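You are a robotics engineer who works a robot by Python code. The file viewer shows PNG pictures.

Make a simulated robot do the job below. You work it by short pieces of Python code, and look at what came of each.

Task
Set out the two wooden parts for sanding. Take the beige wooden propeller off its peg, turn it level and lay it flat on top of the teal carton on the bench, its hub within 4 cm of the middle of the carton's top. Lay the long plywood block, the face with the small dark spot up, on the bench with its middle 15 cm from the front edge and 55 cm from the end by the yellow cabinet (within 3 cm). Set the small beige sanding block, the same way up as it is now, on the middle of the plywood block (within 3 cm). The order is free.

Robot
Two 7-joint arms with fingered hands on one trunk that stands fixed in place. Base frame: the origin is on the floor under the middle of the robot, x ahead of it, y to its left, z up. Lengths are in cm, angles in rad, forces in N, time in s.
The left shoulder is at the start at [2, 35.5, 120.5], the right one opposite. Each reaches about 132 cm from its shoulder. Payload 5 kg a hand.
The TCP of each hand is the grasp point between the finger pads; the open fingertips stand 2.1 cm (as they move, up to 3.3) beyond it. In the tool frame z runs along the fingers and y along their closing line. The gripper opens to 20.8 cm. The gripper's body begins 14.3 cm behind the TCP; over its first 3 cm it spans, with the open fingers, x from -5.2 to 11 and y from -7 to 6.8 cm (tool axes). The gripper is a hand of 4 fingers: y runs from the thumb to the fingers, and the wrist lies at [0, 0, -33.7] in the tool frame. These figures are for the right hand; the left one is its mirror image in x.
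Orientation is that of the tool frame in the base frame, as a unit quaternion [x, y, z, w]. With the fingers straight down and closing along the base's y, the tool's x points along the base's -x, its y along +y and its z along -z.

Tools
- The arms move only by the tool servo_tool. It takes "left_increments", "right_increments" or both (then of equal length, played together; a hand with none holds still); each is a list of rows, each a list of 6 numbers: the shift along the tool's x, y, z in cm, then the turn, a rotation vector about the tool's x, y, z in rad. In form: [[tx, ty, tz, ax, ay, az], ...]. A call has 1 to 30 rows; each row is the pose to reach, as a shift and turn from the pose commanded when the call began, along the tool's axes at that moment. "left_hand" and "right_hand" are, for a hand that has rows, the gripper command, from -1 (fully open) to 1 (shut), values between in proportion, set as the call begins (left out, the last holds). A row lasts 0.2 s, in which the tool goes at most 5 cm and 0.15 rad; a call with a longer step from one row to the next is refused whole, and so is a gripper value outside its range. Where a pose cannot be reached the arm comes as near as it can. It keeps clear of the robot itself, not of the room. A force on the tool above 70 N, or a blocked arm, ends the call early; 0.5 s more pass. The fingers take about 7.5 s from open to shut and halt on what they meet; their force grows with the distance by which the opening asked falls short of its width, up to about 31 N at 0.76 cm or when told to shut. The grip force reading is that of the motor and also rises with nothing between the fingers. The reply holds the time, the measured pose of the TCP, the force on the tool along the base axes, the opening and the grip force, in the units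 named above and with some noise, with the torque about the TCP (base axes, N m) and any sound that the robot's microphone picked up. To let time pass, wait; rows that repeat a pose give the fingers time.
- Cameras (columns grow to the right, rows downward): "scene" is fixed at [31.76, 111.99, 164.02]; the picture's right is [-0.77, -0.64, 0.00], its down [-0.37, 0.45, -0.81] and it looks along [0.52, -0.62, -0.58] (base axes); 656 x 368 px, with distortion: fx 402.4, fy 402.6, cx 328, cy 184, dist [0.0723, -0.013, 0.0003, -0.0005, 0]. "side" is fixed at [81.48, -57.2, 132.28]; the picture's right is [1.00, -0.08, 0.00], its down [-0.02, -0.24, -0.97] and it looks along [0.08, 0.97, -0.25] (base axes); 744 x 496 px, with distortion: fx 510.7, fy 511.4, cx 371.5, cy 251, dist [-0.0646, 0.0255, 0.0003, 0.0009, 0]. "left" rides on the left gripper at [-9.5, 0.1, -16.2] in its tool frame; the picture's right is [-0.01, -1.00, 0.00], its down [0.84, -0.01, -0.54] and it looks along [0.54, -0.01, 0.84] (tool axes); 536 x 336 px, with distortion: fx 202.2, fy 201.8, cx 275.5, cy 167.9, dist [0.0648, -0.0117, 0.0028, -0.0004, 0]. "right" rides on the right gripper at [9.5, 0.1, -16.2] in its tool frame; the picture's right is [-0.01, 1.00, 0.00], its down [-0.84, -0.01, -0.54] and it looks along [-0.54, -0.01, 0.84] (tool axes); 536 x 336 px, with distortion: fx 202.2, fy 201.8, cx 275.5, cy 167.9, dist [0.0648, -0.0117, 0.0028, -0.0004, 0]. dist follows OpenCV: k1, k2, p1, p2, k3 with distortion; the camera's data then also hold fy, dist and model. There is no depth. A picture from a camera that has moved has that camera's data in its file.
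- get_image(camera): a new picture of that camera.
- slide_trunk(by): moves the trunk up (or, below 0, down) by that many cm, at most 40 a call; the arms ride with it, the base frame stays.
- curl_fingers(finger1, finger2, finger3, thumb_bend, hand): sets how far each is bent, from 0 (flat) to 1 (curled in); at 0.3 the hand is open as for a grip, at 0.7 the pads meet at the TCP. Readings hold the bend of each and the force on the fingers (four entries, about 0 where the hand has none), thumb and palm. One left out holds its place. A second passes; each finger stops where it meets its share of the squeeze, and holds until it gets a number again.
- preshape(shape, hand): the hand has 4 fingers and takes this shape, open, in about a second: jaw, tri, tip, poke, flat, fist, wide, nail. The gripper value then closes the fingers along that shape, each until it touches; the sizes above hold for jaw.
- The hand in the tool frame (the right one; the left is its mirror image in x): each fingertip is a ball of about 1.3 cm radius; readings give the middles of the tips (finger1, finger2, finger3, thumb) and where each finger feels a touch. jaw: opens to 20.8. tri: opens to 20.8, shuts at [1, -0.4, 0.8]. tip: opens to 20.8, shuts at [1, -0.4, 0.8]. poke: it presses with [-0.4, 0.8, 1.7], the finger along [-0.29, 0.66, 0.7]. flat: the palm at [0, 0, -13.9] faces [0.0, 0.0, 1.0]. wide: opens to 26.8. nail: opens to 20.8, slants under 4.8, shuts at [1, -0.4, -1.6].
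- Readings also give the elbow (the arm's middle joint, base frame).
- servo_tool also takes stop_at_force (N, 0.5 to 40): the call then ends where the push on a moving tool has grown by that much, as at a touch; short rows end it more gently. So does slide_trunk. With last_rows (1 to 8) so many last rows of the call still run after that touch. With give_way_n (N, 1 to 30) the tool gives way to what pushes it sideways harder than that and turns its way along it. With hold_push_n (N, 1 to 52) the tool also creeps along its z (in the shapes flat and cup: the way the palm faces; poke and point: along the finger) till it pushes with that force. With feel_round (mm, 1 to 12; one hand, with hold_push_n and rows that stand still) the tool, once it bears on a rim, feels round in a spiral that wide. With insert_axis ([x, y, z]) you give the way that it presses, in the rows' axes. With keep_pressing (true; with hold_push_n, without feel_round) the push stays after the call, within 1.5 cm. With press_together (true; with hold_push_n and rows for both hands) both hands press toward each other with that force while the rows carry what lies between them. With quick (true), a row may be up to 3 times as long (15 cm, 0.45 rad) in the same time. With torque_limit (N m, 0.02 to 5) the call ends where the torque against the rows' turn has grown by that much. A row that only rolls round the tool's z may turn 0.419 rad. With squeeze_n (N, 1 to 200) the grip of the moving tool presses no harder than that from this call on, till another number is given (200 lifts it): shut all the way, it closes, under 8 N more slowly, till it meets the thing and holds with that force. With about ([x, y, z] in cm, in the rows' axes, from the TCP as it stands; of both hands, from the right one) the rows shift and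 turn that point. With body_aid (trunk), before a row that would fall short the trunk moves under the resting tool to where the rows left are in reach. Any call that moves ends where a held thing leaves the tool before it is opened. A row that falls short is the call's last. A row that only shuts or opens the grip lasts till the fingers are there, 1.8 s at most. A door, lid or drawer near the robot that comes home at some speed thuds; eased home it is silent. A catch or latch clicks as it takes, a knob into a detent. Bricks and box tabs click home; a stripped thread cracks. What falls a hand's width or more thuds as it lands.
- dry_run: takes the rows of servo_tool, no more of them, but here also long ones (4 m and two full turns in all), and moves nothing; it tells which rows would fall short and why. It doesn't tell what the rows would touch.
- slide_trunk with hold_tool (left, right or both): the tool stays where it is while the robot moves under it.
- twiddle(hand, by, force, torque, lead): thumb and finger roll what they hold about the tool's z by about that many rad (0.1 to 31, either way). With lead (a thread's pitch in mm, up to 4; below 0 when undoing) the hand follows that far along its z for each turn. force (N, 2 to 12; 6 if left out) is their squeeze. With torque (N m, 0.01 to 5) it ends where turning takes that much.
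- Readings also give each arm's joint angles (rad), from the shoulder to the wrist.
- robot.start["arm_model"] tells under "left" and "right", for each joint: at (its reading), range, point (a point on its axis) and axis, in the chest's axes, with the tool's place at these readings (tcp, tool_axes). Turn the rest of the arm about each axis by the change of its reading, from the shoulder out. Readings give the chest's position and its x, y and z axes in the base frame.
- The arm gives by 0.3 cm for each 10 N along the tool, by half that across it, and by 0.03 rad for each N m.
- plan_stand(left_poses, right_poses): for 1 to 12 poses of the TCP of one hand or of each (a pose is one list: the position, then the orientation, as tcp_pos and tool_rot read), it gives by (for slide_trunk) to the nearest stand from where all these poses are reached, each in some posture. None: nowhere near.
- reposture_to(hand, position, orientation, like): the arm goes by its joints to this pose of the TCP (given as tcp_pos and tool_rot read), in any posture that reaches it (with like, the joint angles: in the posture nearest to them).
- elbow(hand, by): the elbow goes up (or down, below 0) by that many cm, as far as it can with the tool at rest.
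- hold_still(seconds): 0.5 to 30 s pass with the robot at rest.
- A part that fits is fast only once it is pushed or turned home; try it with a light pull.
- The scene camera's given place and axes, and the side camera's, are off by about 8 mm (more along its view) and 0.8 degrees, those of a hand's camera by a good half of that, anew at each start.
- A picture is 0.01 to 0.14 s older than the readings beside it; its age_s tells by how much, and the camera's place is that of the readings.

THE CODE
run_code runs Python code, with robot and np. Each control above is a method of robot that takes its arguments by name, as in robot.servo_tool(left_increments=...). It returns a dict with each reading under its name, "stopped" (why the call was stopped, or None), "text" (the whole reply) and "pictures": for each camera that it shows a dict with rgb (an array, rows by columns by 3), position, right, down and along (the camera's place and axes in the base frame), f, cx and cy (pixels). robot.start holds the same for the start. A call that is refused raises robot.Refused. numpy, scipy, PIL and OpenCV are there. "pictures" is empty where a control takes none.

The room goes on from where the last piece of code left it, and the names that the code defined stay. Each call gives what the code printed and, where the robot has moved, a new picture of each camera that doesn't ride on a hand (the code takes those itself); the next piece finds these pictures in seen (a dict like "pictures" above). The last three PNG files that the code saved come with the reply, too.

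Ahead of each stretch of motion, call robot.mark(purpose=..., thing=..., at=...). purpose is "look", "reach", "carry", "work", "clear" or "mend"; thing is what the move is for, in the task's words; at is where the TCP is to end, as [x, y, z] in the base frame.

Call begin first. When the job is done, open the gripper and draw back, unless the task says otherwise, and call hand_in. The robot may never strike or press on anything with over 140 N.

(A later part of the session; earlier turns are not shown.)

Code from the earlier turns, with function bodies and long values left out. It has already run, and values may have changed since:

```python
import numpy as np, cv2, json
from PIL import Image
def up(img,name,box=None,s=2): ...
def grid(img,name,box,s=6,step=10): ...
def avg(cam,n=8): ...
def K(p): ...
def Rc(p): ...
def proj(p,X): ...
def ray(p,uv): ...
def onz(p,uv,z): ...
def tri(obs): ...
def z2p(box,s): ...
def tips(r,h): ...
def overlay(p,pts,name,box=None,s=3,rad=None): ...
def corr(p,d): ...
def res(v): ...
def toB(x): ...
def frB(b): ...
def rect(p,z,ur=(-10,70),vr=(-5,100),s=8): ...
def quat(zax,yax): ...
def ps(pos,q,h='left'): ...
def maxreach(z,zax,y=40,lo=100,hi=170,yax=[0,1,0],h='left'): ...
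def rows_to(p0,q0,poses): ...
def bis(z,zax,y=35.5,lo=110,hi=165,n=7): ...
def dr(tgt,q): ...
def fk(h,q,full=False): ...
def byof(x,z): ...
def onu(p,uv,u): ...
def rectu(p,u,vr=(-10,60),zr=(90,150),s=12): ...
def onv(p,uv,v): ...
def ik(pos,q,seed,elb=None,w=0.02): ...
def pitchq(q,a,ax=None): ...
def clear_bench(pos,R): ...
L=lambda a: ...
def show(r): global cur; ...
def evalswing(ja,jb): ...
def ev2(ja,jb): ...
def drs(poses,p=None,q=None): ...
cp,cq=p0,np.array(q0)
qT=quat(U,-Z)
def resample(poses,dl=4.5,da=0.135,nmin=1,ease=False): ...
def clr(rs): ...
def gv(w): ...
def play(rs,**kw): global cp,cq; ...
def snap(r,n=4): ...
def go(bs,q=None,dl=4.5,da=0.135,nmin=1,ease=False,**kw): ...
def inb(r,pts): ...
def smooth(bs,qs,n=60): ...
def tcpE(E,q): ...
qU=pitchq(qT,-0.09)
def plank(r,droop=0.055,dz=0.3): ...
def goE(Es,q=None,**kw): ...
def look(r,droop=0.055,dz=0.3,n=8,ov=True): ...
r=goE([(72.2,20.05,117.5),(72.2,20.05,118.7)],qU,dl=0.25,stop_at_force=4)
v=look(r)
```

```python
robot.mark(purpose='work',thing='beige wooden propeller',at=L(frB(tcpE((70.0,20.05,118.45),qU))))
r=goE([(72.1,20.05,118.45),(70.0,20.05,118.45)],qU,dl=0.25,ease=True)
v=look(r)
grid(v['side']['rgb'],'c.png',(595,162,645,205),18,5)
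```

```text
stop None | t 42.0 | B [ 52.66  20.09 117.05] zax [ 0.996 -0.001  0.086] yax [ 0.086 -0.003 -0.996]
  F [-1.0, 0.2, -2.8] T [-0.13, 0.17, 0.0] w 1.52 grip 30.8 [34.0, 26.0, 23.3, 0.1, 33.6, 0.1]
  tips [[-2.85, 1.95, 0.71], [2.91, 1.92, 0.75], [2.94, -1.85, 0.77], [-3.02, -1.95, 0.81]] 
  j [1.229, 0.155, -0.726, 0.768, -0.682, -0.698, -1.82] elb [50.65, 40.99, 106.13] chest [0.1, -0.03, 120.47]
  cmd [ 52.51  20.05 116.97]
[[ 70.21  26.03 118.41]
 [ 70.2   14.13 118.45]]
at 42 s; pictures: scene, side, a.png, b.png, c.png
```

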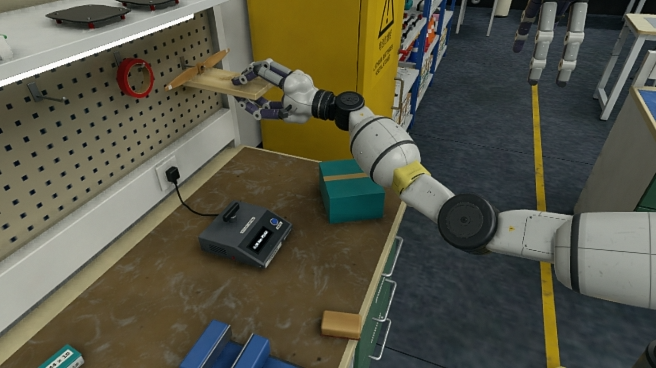

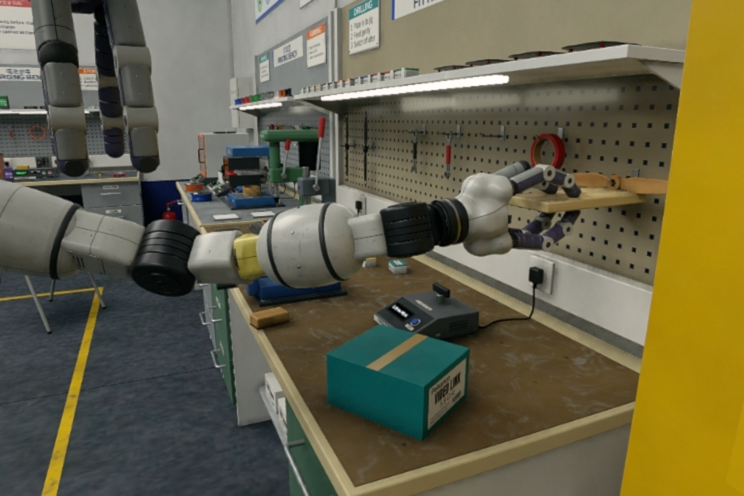

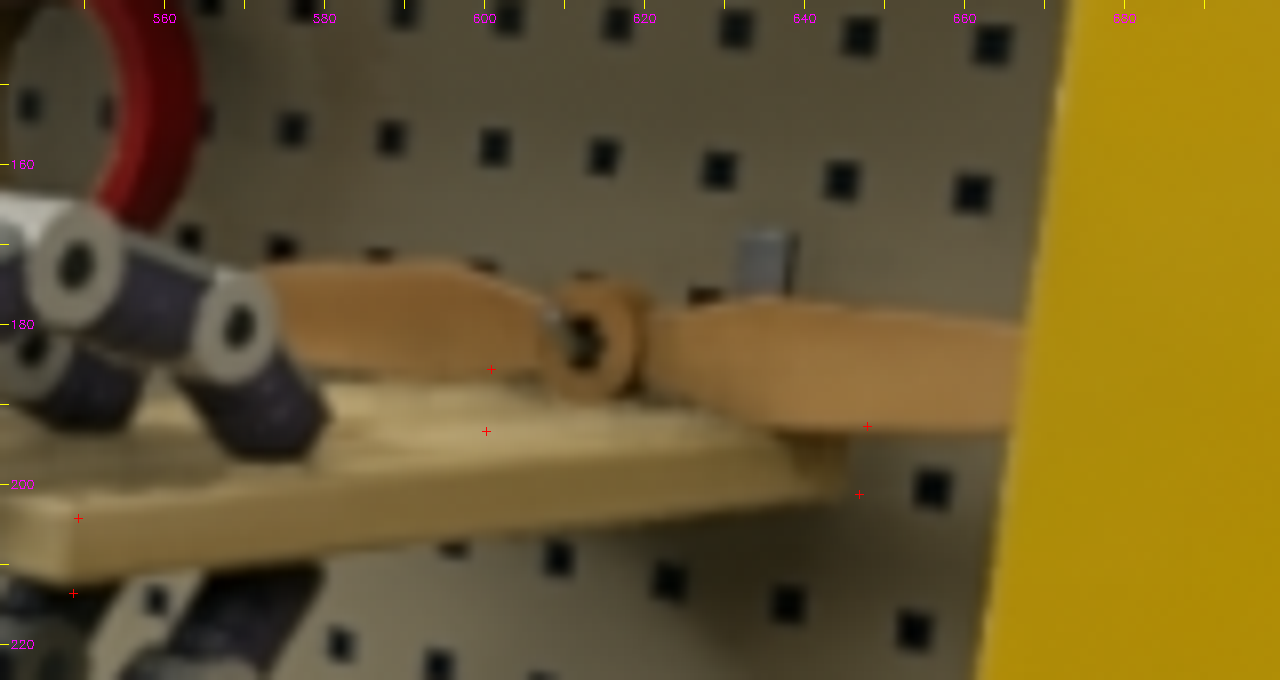

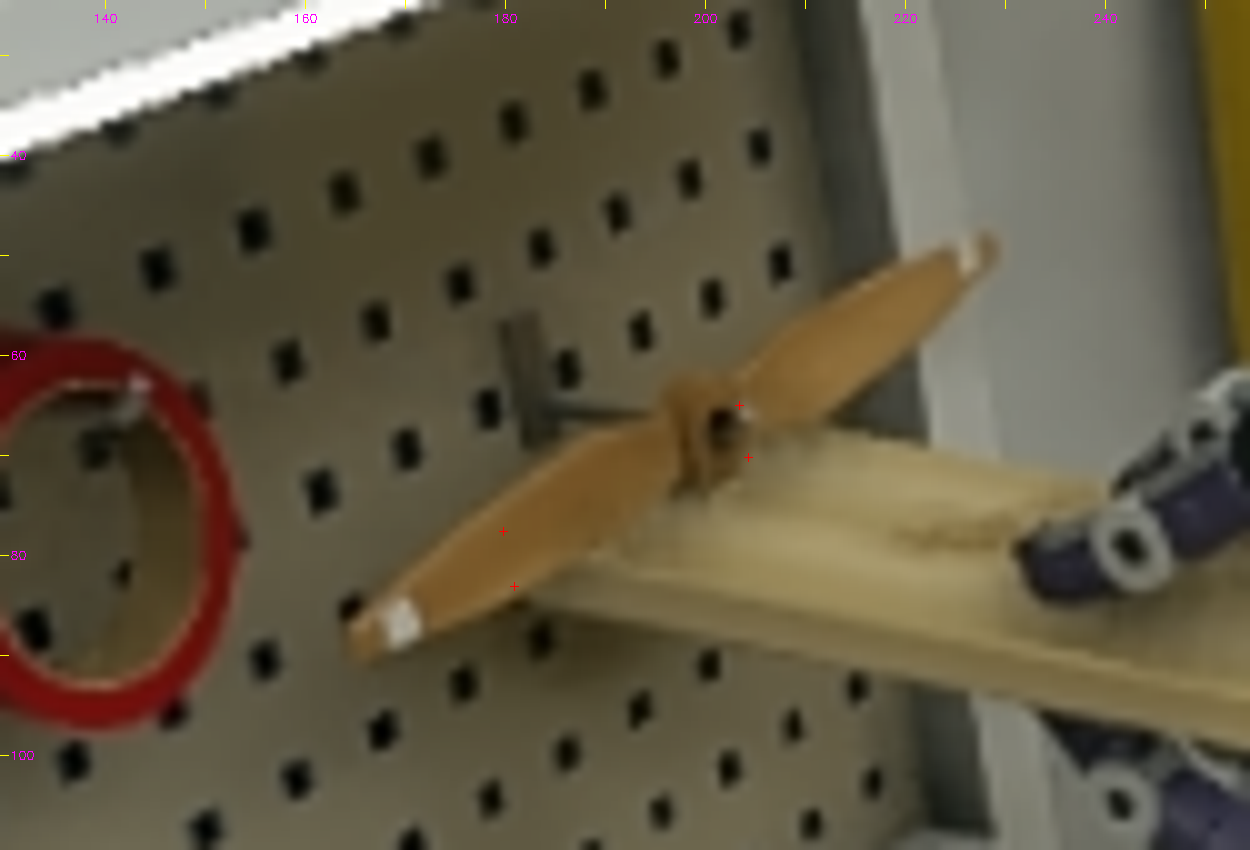

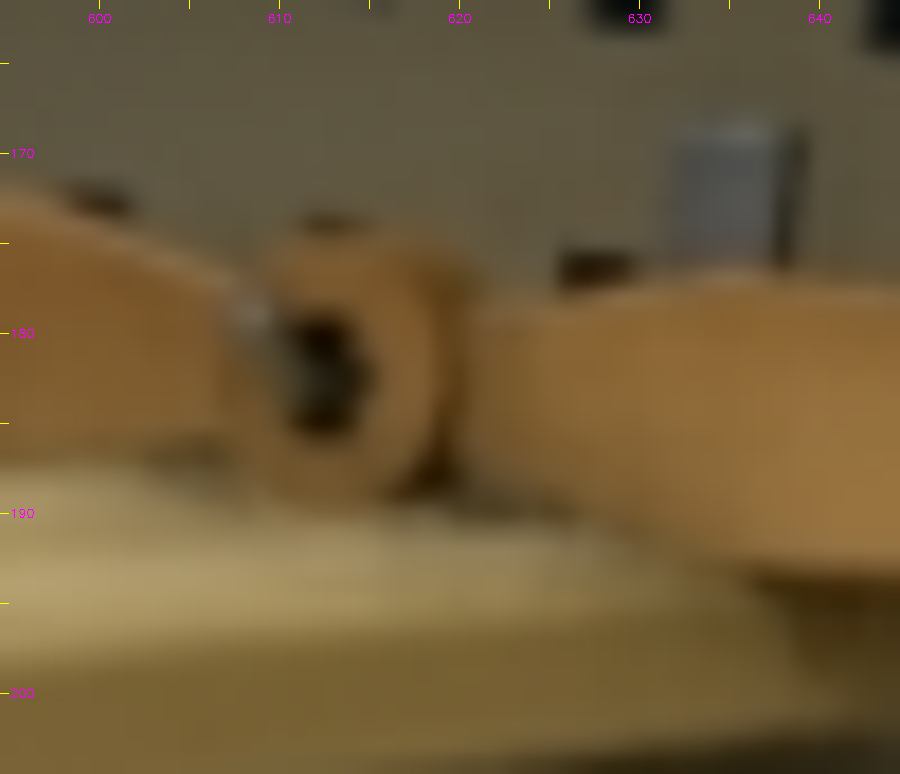

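```python
robot.mark(purpose='work',thing='beige wooden propeller',at=L(frB(tcpE((72.4,20.05,118.45),qU))))
r=goE([(70.0,20.05,117.5),(70.3,20.05,117.35),(72.2,20.05,117.35),(72.4,20.05,117.5),(72.4,20.05,118.45)],qU,dl=0.3,stop_at_force=4)
v=look(r)
grid(v['side']['rgb'],'c.png',(595,162,645,205),18,5)
```

```text
stop None | t 45.4 | B [ 55.07  20.05 117.07] zax [ 0.996 -0.001  0.088] yax [ 0.088 -0.002 -0.996]
  F [-0.5, 0.4, -2.5] T [-0.09, 0.22, 0.02] w 1.57 grip 31.2 [34.2, 25.3, 22.5, 0.0, 33.7, 0.1]
  tips [[-2.85, 1.95, 0.71], [2.91, 1.92, 0.75], [2.88, -2.04, 0.86], [-3.02, -1.95, 0.81]] 
  j [1.293, 0.112, -0.738, 0.595, -0.749, -0.621, -1.726] elb [51.95, 38.76, 109.35] chest [0.09, -0.02, 120.47]
  cmd [ 54.91  20.05 116.97]
[[ 72.62  25.99 118.48]
 [ 72.61  14.09 118.5 ]]
at 45 s; pictures: scene, side, a.png, b.png, c.png
```

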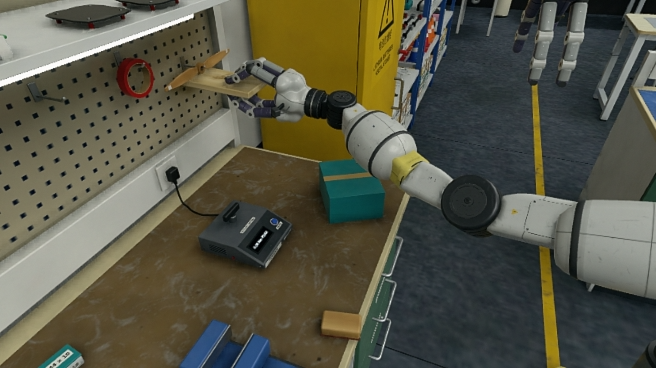

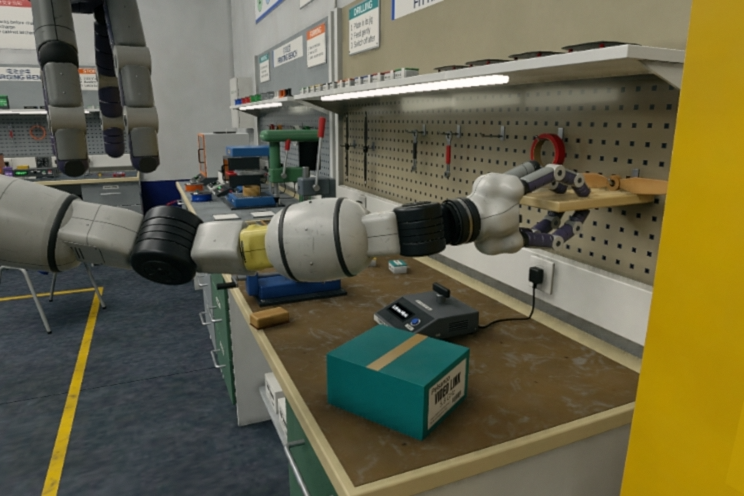

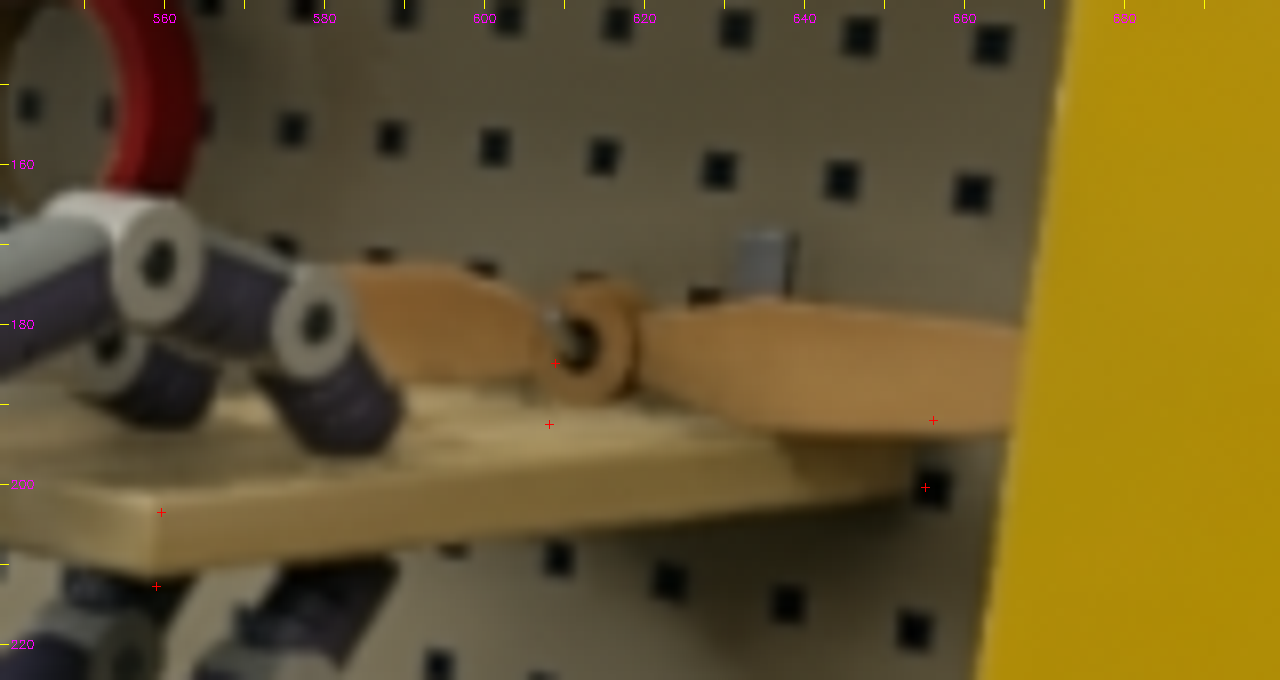

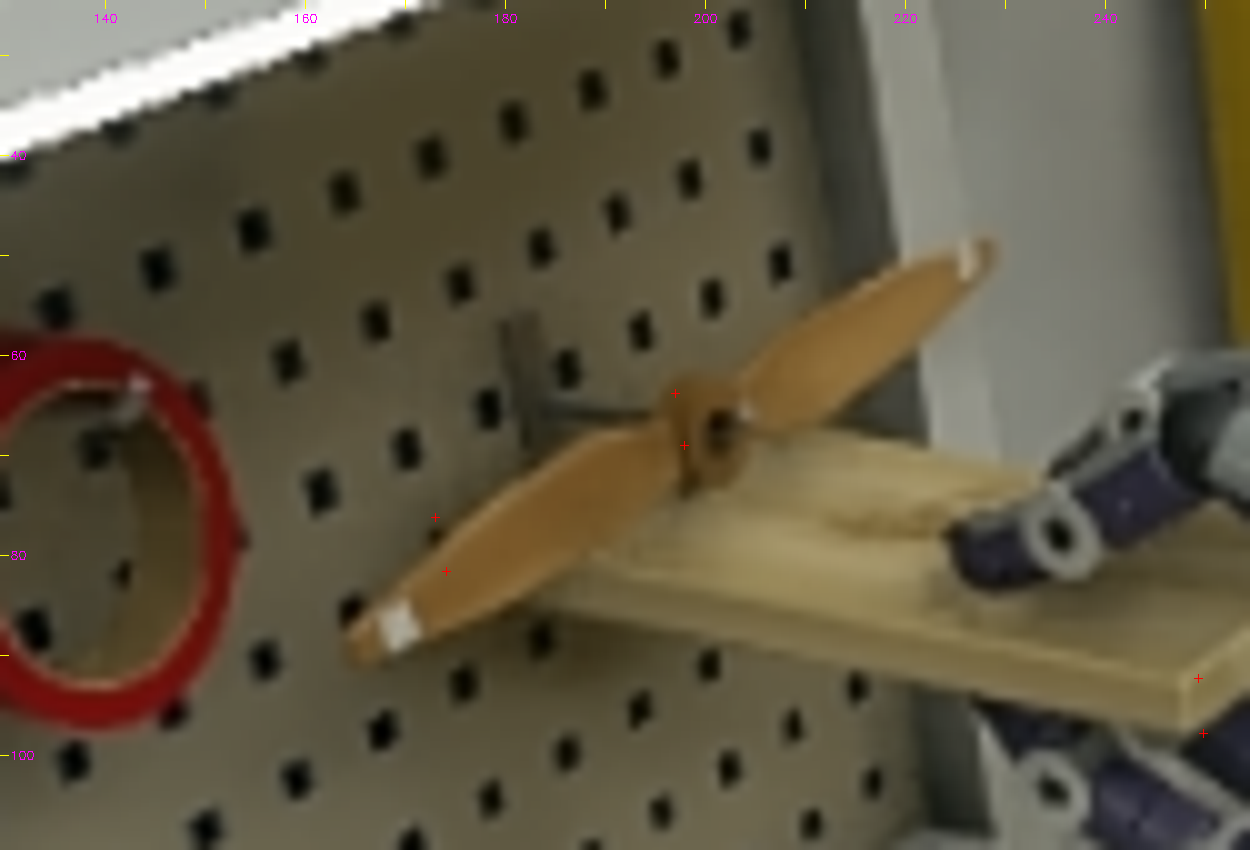

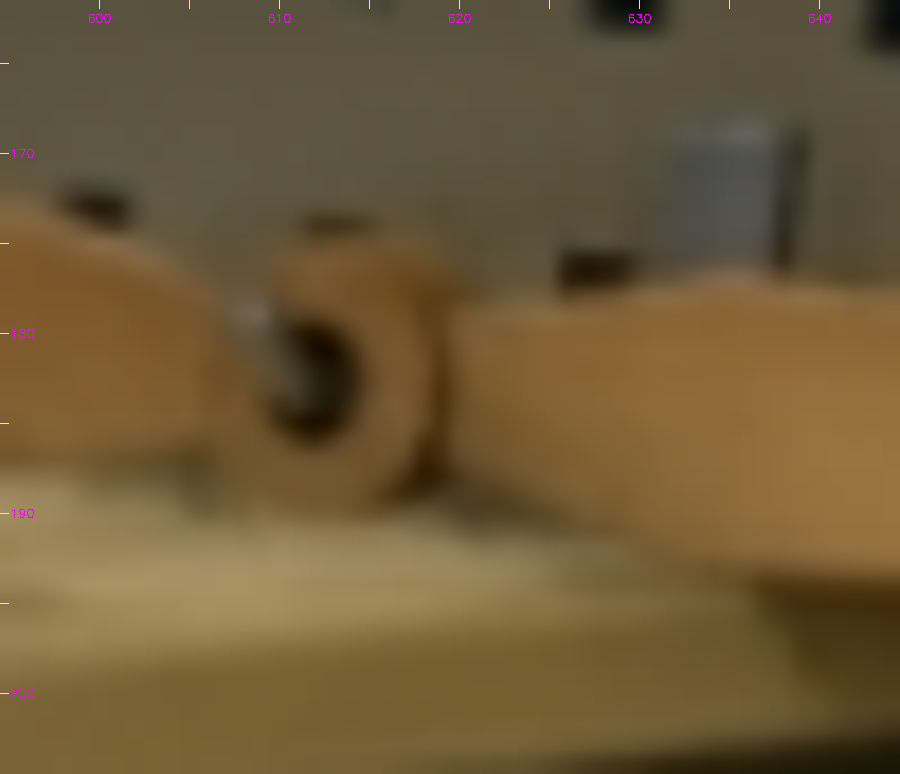

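```python
robot.mark(purpose='work',thing='beige wooden propeller',at=L(frB(tcpE((70.0,20.05,119.3),qU))))
r=goE([(72.4+du,20.05,118.45+l-0.37) for du,l in [(-0.4,0.62),(-1.0,0.85),(-1.4,0.92),(-1.8,0.97),(-2.4,1.22)]],qU,dl=0.18)
v=look(r)
grid(v['side']['rgb'],'c.png',(585,160,635,203),18,5)
```

```text
stop None | t 49.0 | B [ 52.55  20.   118.01] zax [ 0.996 -0.001  0.086] yax [ 0.086 -0.003 -0.996]
  F [0.5, 0.2, -3.3] T [-0.07, 0.1, -0.02] w 1.5 grip 31.1 [35.4, 25.5, 22.8, 0.0, 34.9, 0.0]
  tips [[-2.85, 1.95, 0.71], [2.86, 1.99, 0.76], [2.89, -1.96, 0.86], [-2.88, -1.91, 0.81]] 
  j [1.236, 0.157, -0.724, 0.775, -0.668, -0.703, -1.838] elb [50.9, 40.75, 106.48] chest [0.11, -0.02, 120.47]
  cmd [ 52.51  20.05 117.82]
[[ 70.1   25.94 119.37]
 [ 70.09  14.04 119.41]]
at 49 s; pictures: scene, side, a.png, b.png, c.png
```

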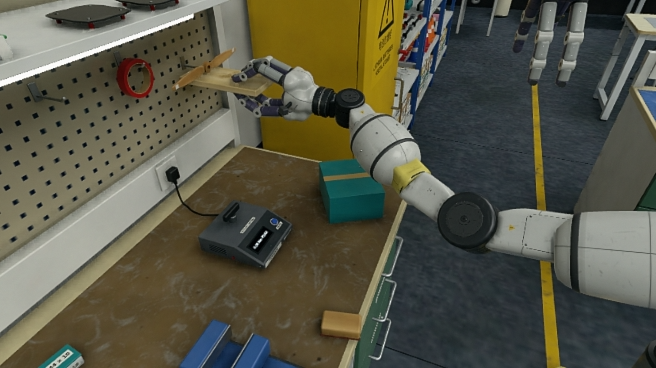

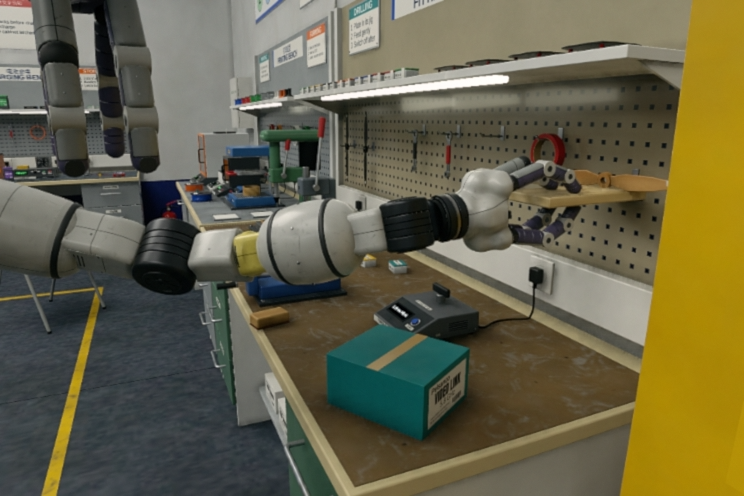

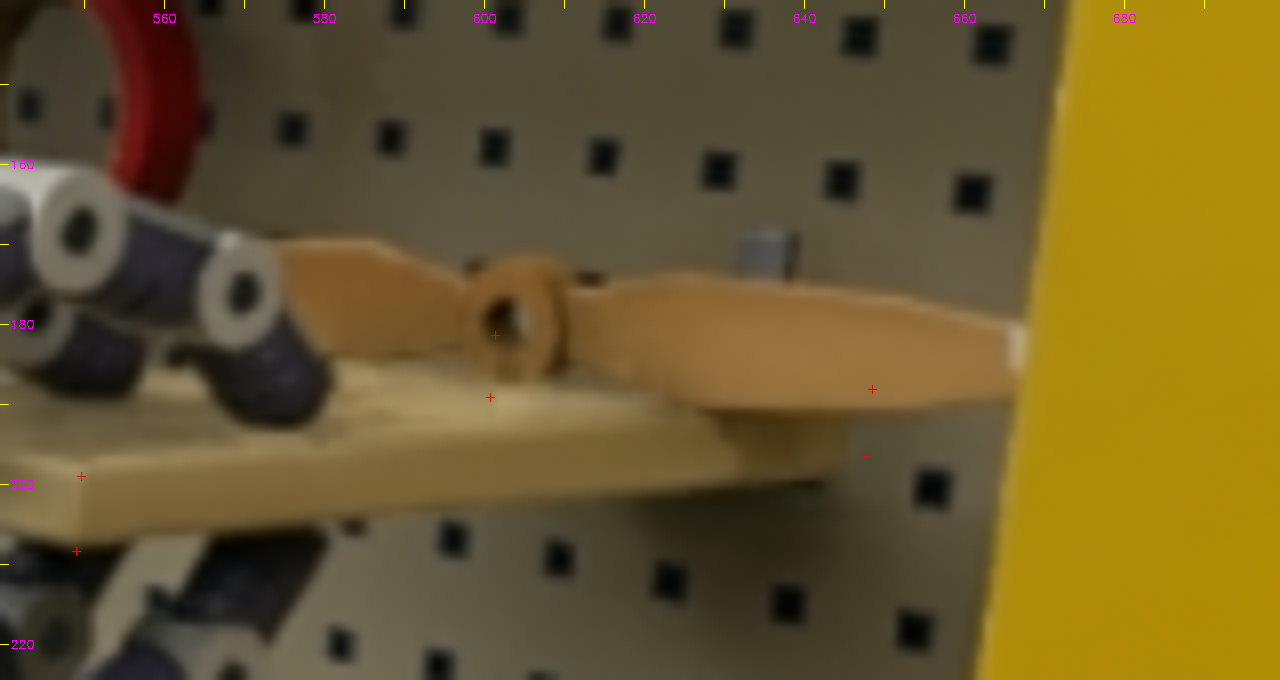

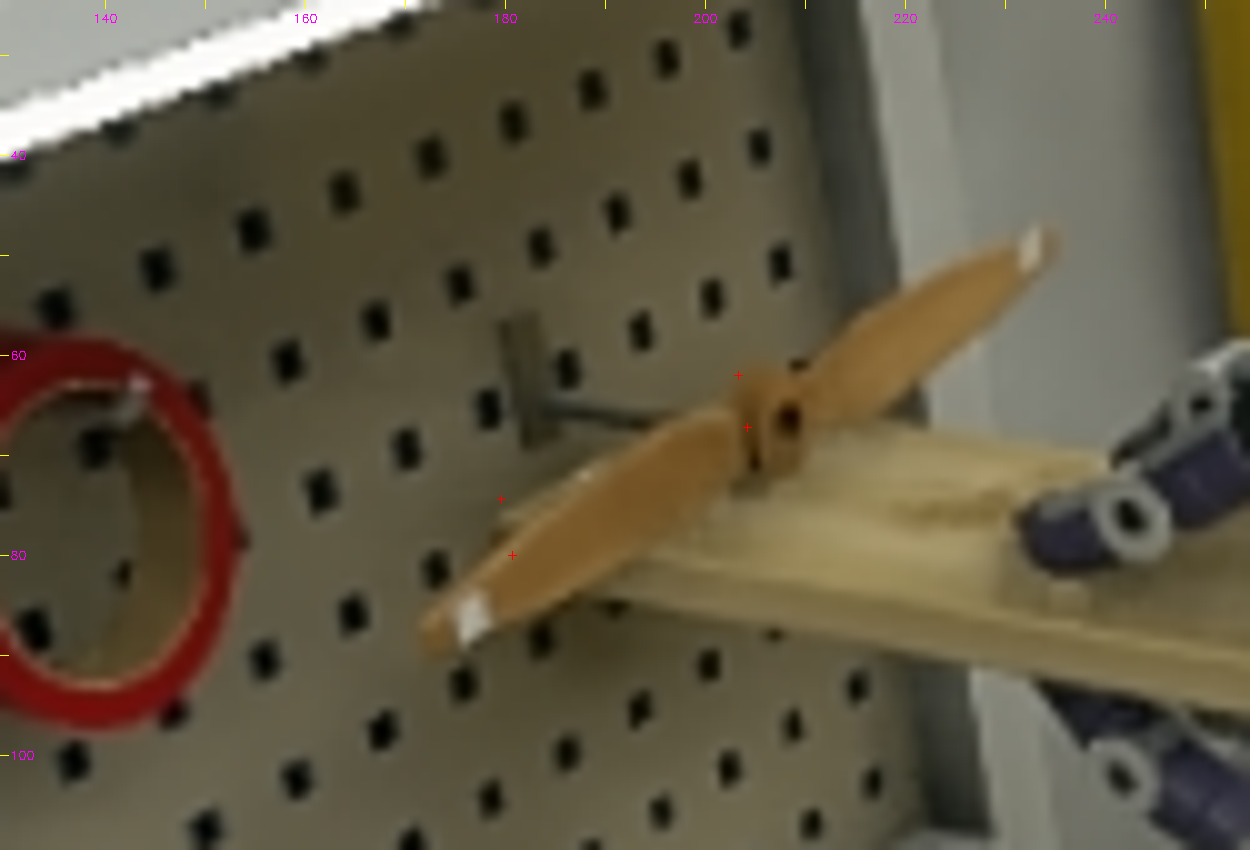

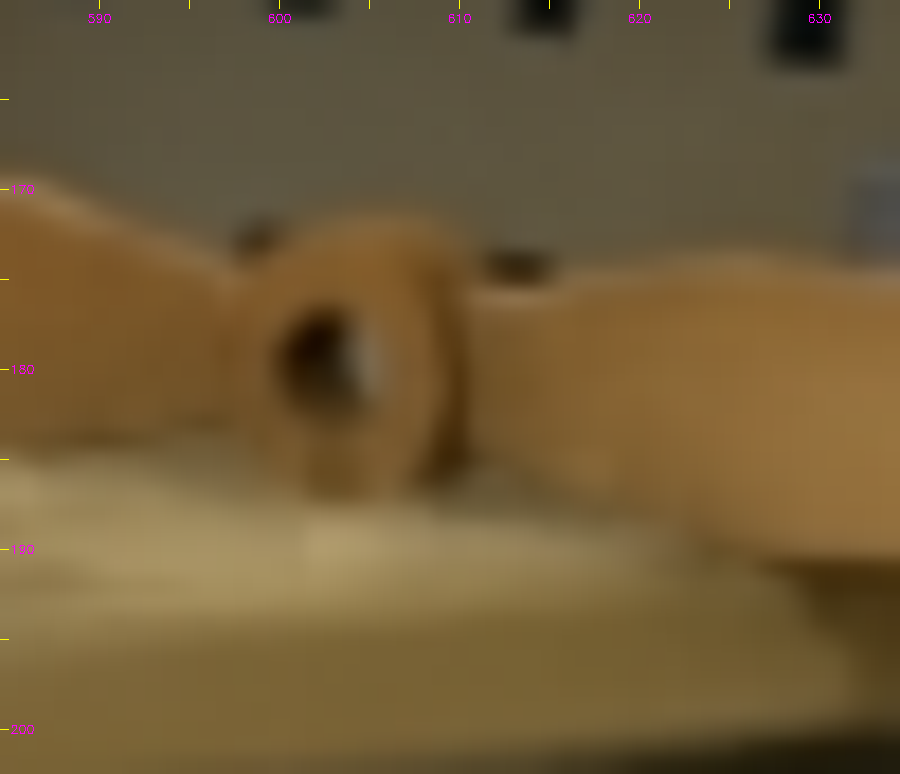

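```python
robot.mark(purpose='carry',thing='beige wooden propeller',at=L(frB(tcpE((63.5,20.05,118.5),qU))))
r=goE([(68.8,20.05,119.2),(67,20.05,118.8),(63.5,20.05,118.5)],qU,dl=0.6,ease=True)
v=look(r)
grid(v['side']['rgb'],'a.png',(500,140,680,225),7)
```

```text
stop None | t 52.8 | B [ 46.11  20.01 117.2 ] zax [ 0.996 -0.001  0.088] yax [ 0.088 -0.002 -0.996]
  F [-0.5, 0.2, -3.4] T [-0.05, 0.18, -0.01] w 1.5 grip 30.7 [35.4, 25.4, 22.7, 0.0, 34.8, 0.0]
  tips [[-2.85, 1.95, 0.71], [2.86, 1.99, 0.76], [2.89, -1.96, 0.86], [-2.88, -1.91, 0.81]] 
  j [1.114, 0.229, -0.719, 1.084, -0.6, -0.86, -1.948] elb [48.34, 44.65, 100.85] chest [0.1, -0.03, 120.47]
  cmd [ 46.01  20.05 117.02]
[[ 63.65  25.95 118.61]
 [ 63.64  14.05 118.63]]
at 53 s; pictures: scene, side, c.png, b.png, a.png
```

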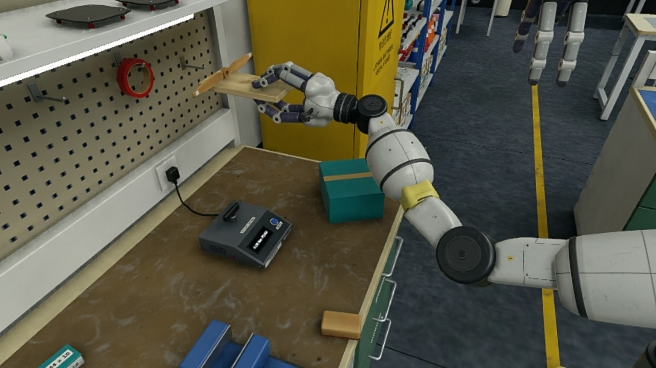

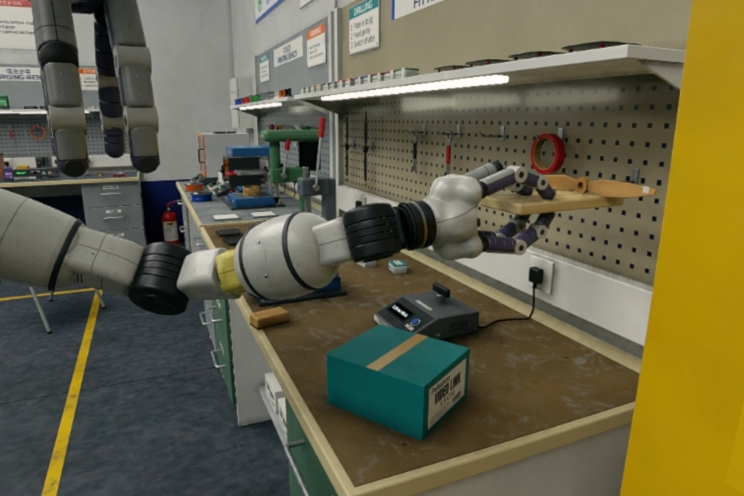

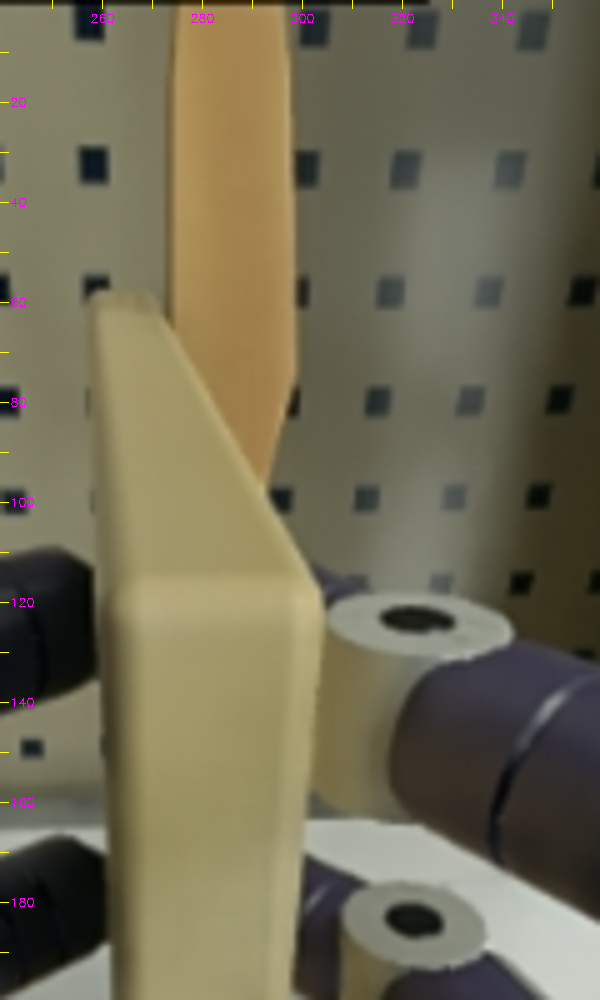

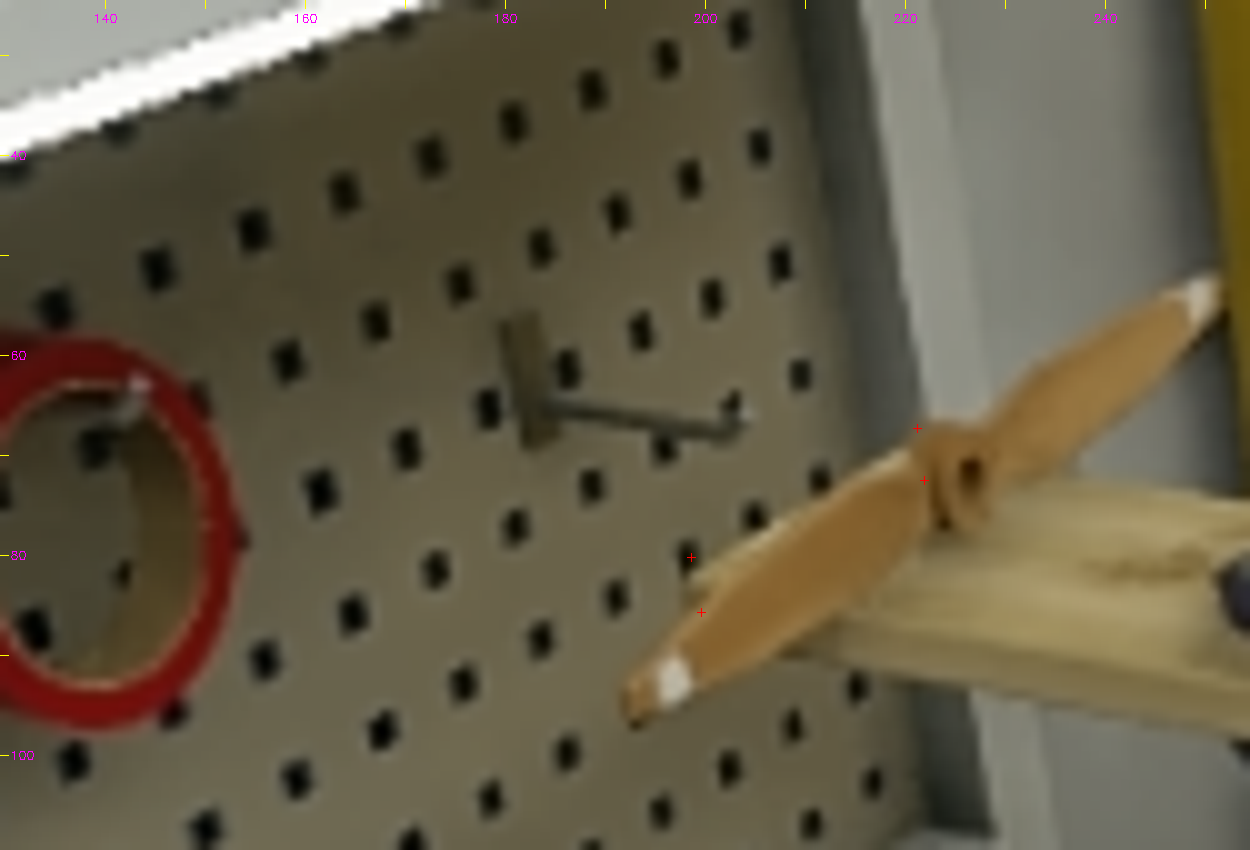

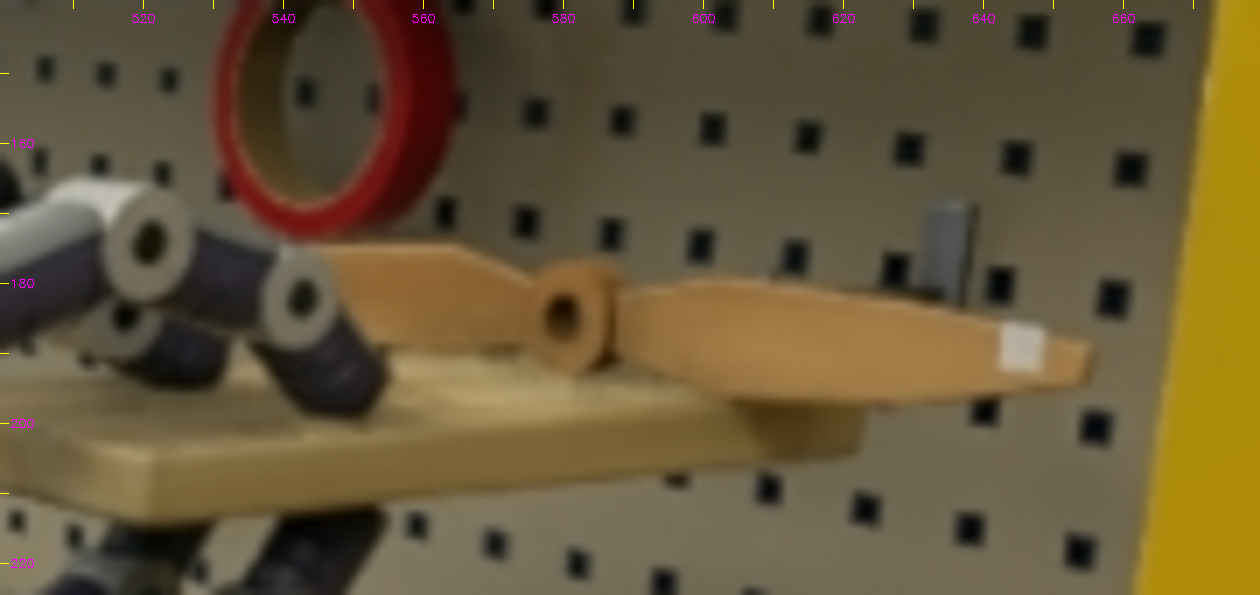

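```python
qU2=pitchq(qT,-0.105)
rs=resample(smooth([(28,31,111),(11,41,103.5),(0,45.5,94.5)],[qU2]*3),dl=3.0,ease=True,nmin=30);print(len(rs))
print(drs(rs[1::2]+[(frB((-3.3,45.8,89)),qU2),(frB((-2.5,45.8,83)),qU)]))
assert len(rs)==30
robot.mark(purpose='carry',thing='beige wooden propeller',at=L(frB((-2.5,45.8,83))))
r=play(rs)
v=snap(r,6);pl=plank(r,0.08)
overlay(v['side'],pl,'a.png',(170,240,400,370),5);overlay(v['scene'],pl,'b.png',(280,170,460,310),6)
Image.fromarray(np.hstack([rect(v[c],97.3,(-10,30),(22,70),10) for c in ['scene','right']])).save('c.png')
```

```text
30
every row is in reach
stop None | t 59.1 | B [-0.02 45.36 94.59] zax [0.995 0.    0.101] yax [ 0.101 -0.001 -0.995]
  F [0.3, 0.0, -2.8] T [-0.08, 0.16, 0.03] w 1.49 grip 30.4 [35.4, 26.1, 23.7, 0.0, 34.6, 0.0]
  tips [[-2.88, 1.99, 0.71], [2.86, 1.99, 0.76], [2.89, -1.96, 0.86], [-2.88, -1.8, 0.78]] 
  j [0.103, 0.808, -0.661, 2.327, -0.915, -1.283, -1.758] elb [8.54, 70.55, 83.9] chest [0.09, -0.03, 120.48]
  cmd [-0.  45.5 94.5]
at 59 s; pictures: scene, side, a.png, b.png, c.png
```

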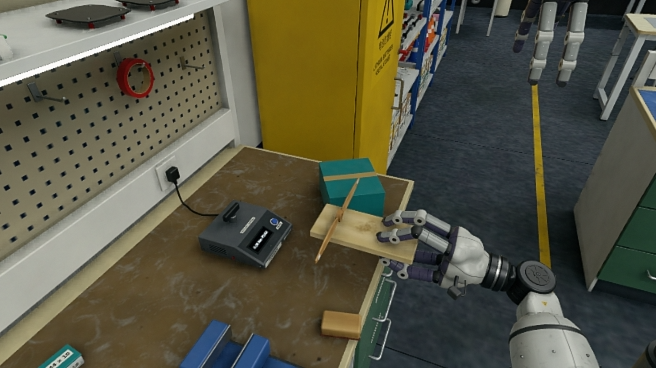

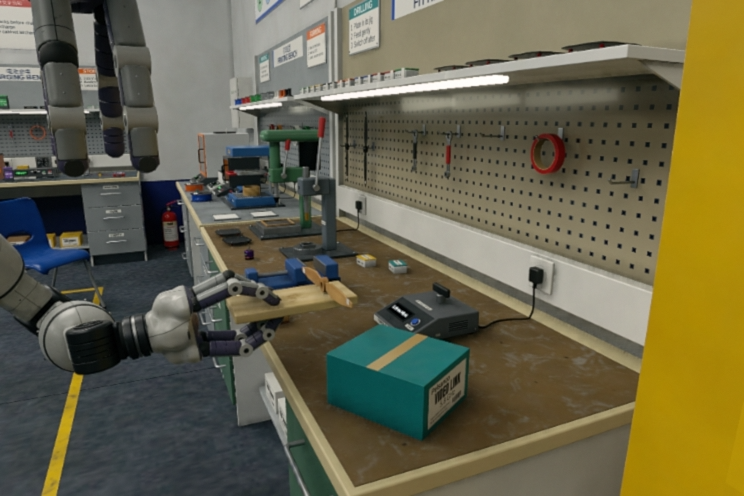

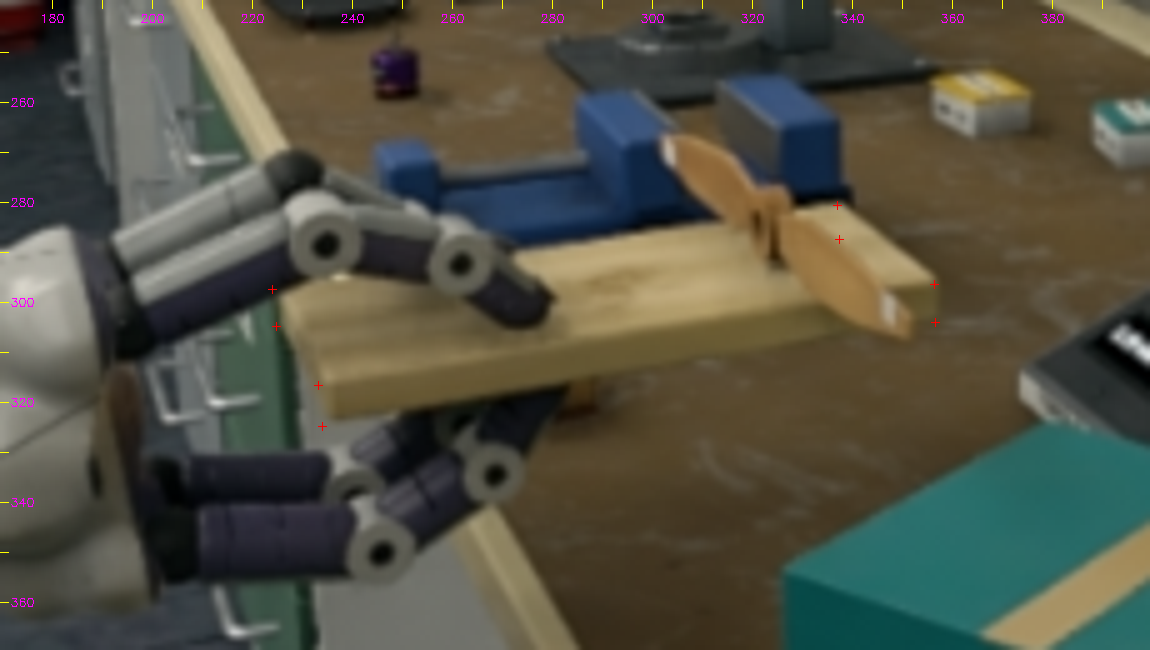

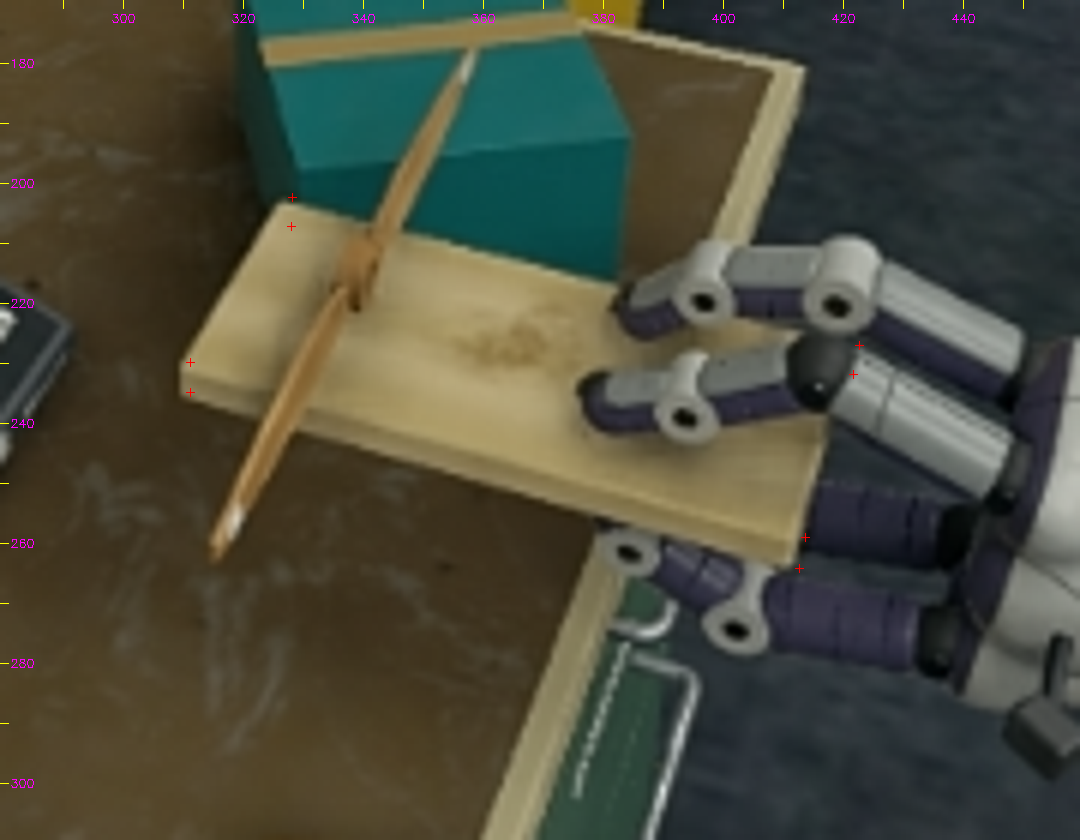

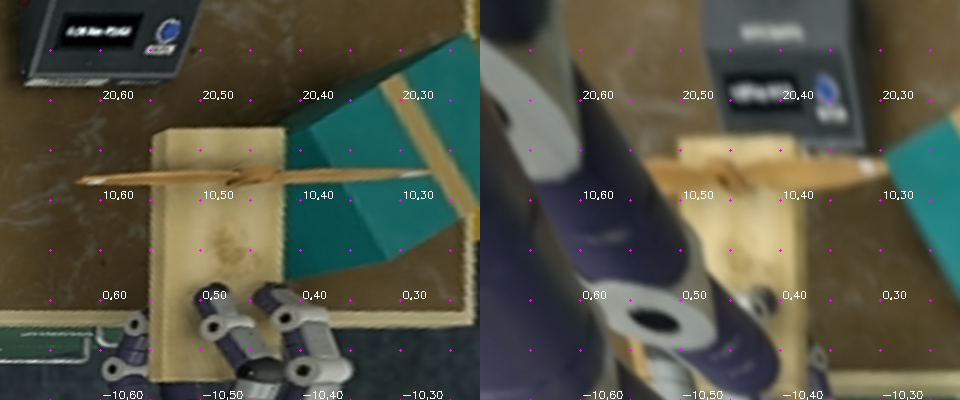

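```python
qU3=pitchq(qT,-0.08)
rs=resample(smooth([(-2.9,45.9,89.5),(-3.0,45.9,86),(-2.55,45.9,83.6)],[qU2,qU3,qU3]),dl=1.4,ease=True)
r=play(rs)
r=go((-2.5,45.9,82.85),qU3,dl=0.15,stop_at_force=4)
v=snap(r,6);pl=plank(r,0.08)
overlay(v['side'],pl,'a.png',(170,290,400,420),5)
Image.fromarray(np.hstack([rect(v[c],83.8,(-15,25),(22,70),10) for c in ['scene','right']])).save('c.png')
```

```text
stop None | t 62.0 | B [-2.51 45.8  83.68] zax [ 0.997 -0.001  0.08 ] yax [ 0.08  -0.    -0.997]
  F [-0.1, 0.0, -4.0] T [-0.06, 0.16, -0.01] w 1.49 grip 31.3 [35.1, 26.3, 23.9, 0.0, 34.2, 0.1]
  tips [[-2.94, 2.03, 0.8], [2.86, 1.99, 0.76], [2.89, -1.96, 0.86], [-2.88, -1.8, 0.78]] 
  j [-0.005, 0.784, -0.728, 2.199, -1.094, -1.251, -1.58] elb [4.51, 69.63, 82.83] chest [0.09, -0.02, 120.47]
  cmd [-2.55 45.9  83.6 ]
stop None | t 63.5 | B [-2.39 45.78 83.  ] zax [ 0.997 -0.001  0.082] yax [ 0.082  0.001 -0.997]
  F [-0.3, -0.2, -1.4] T [0.1, 0.12, 0.06] w 1.49 grip 31.1 [33.5, 26.5, 23.4, 0.1, 36.0, 0.0]
  tips [[-2.93, 1.92, 0.67], [2.86, 1.99, 0.76], [2.89, -1.96, 0.86], [-2.85, -1.93, 0.67]] 
  j [-0.009, 0.78, -0.731, 2.183, -1.107, -1.246, -1.566] elb [4.56, 69.73, 82.61] chest [0.07, -0.04, 120.47]
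  cmd [-2.5  45.9  82.85]
at 64 s; pictures: scene, side, a.png, c.png
```

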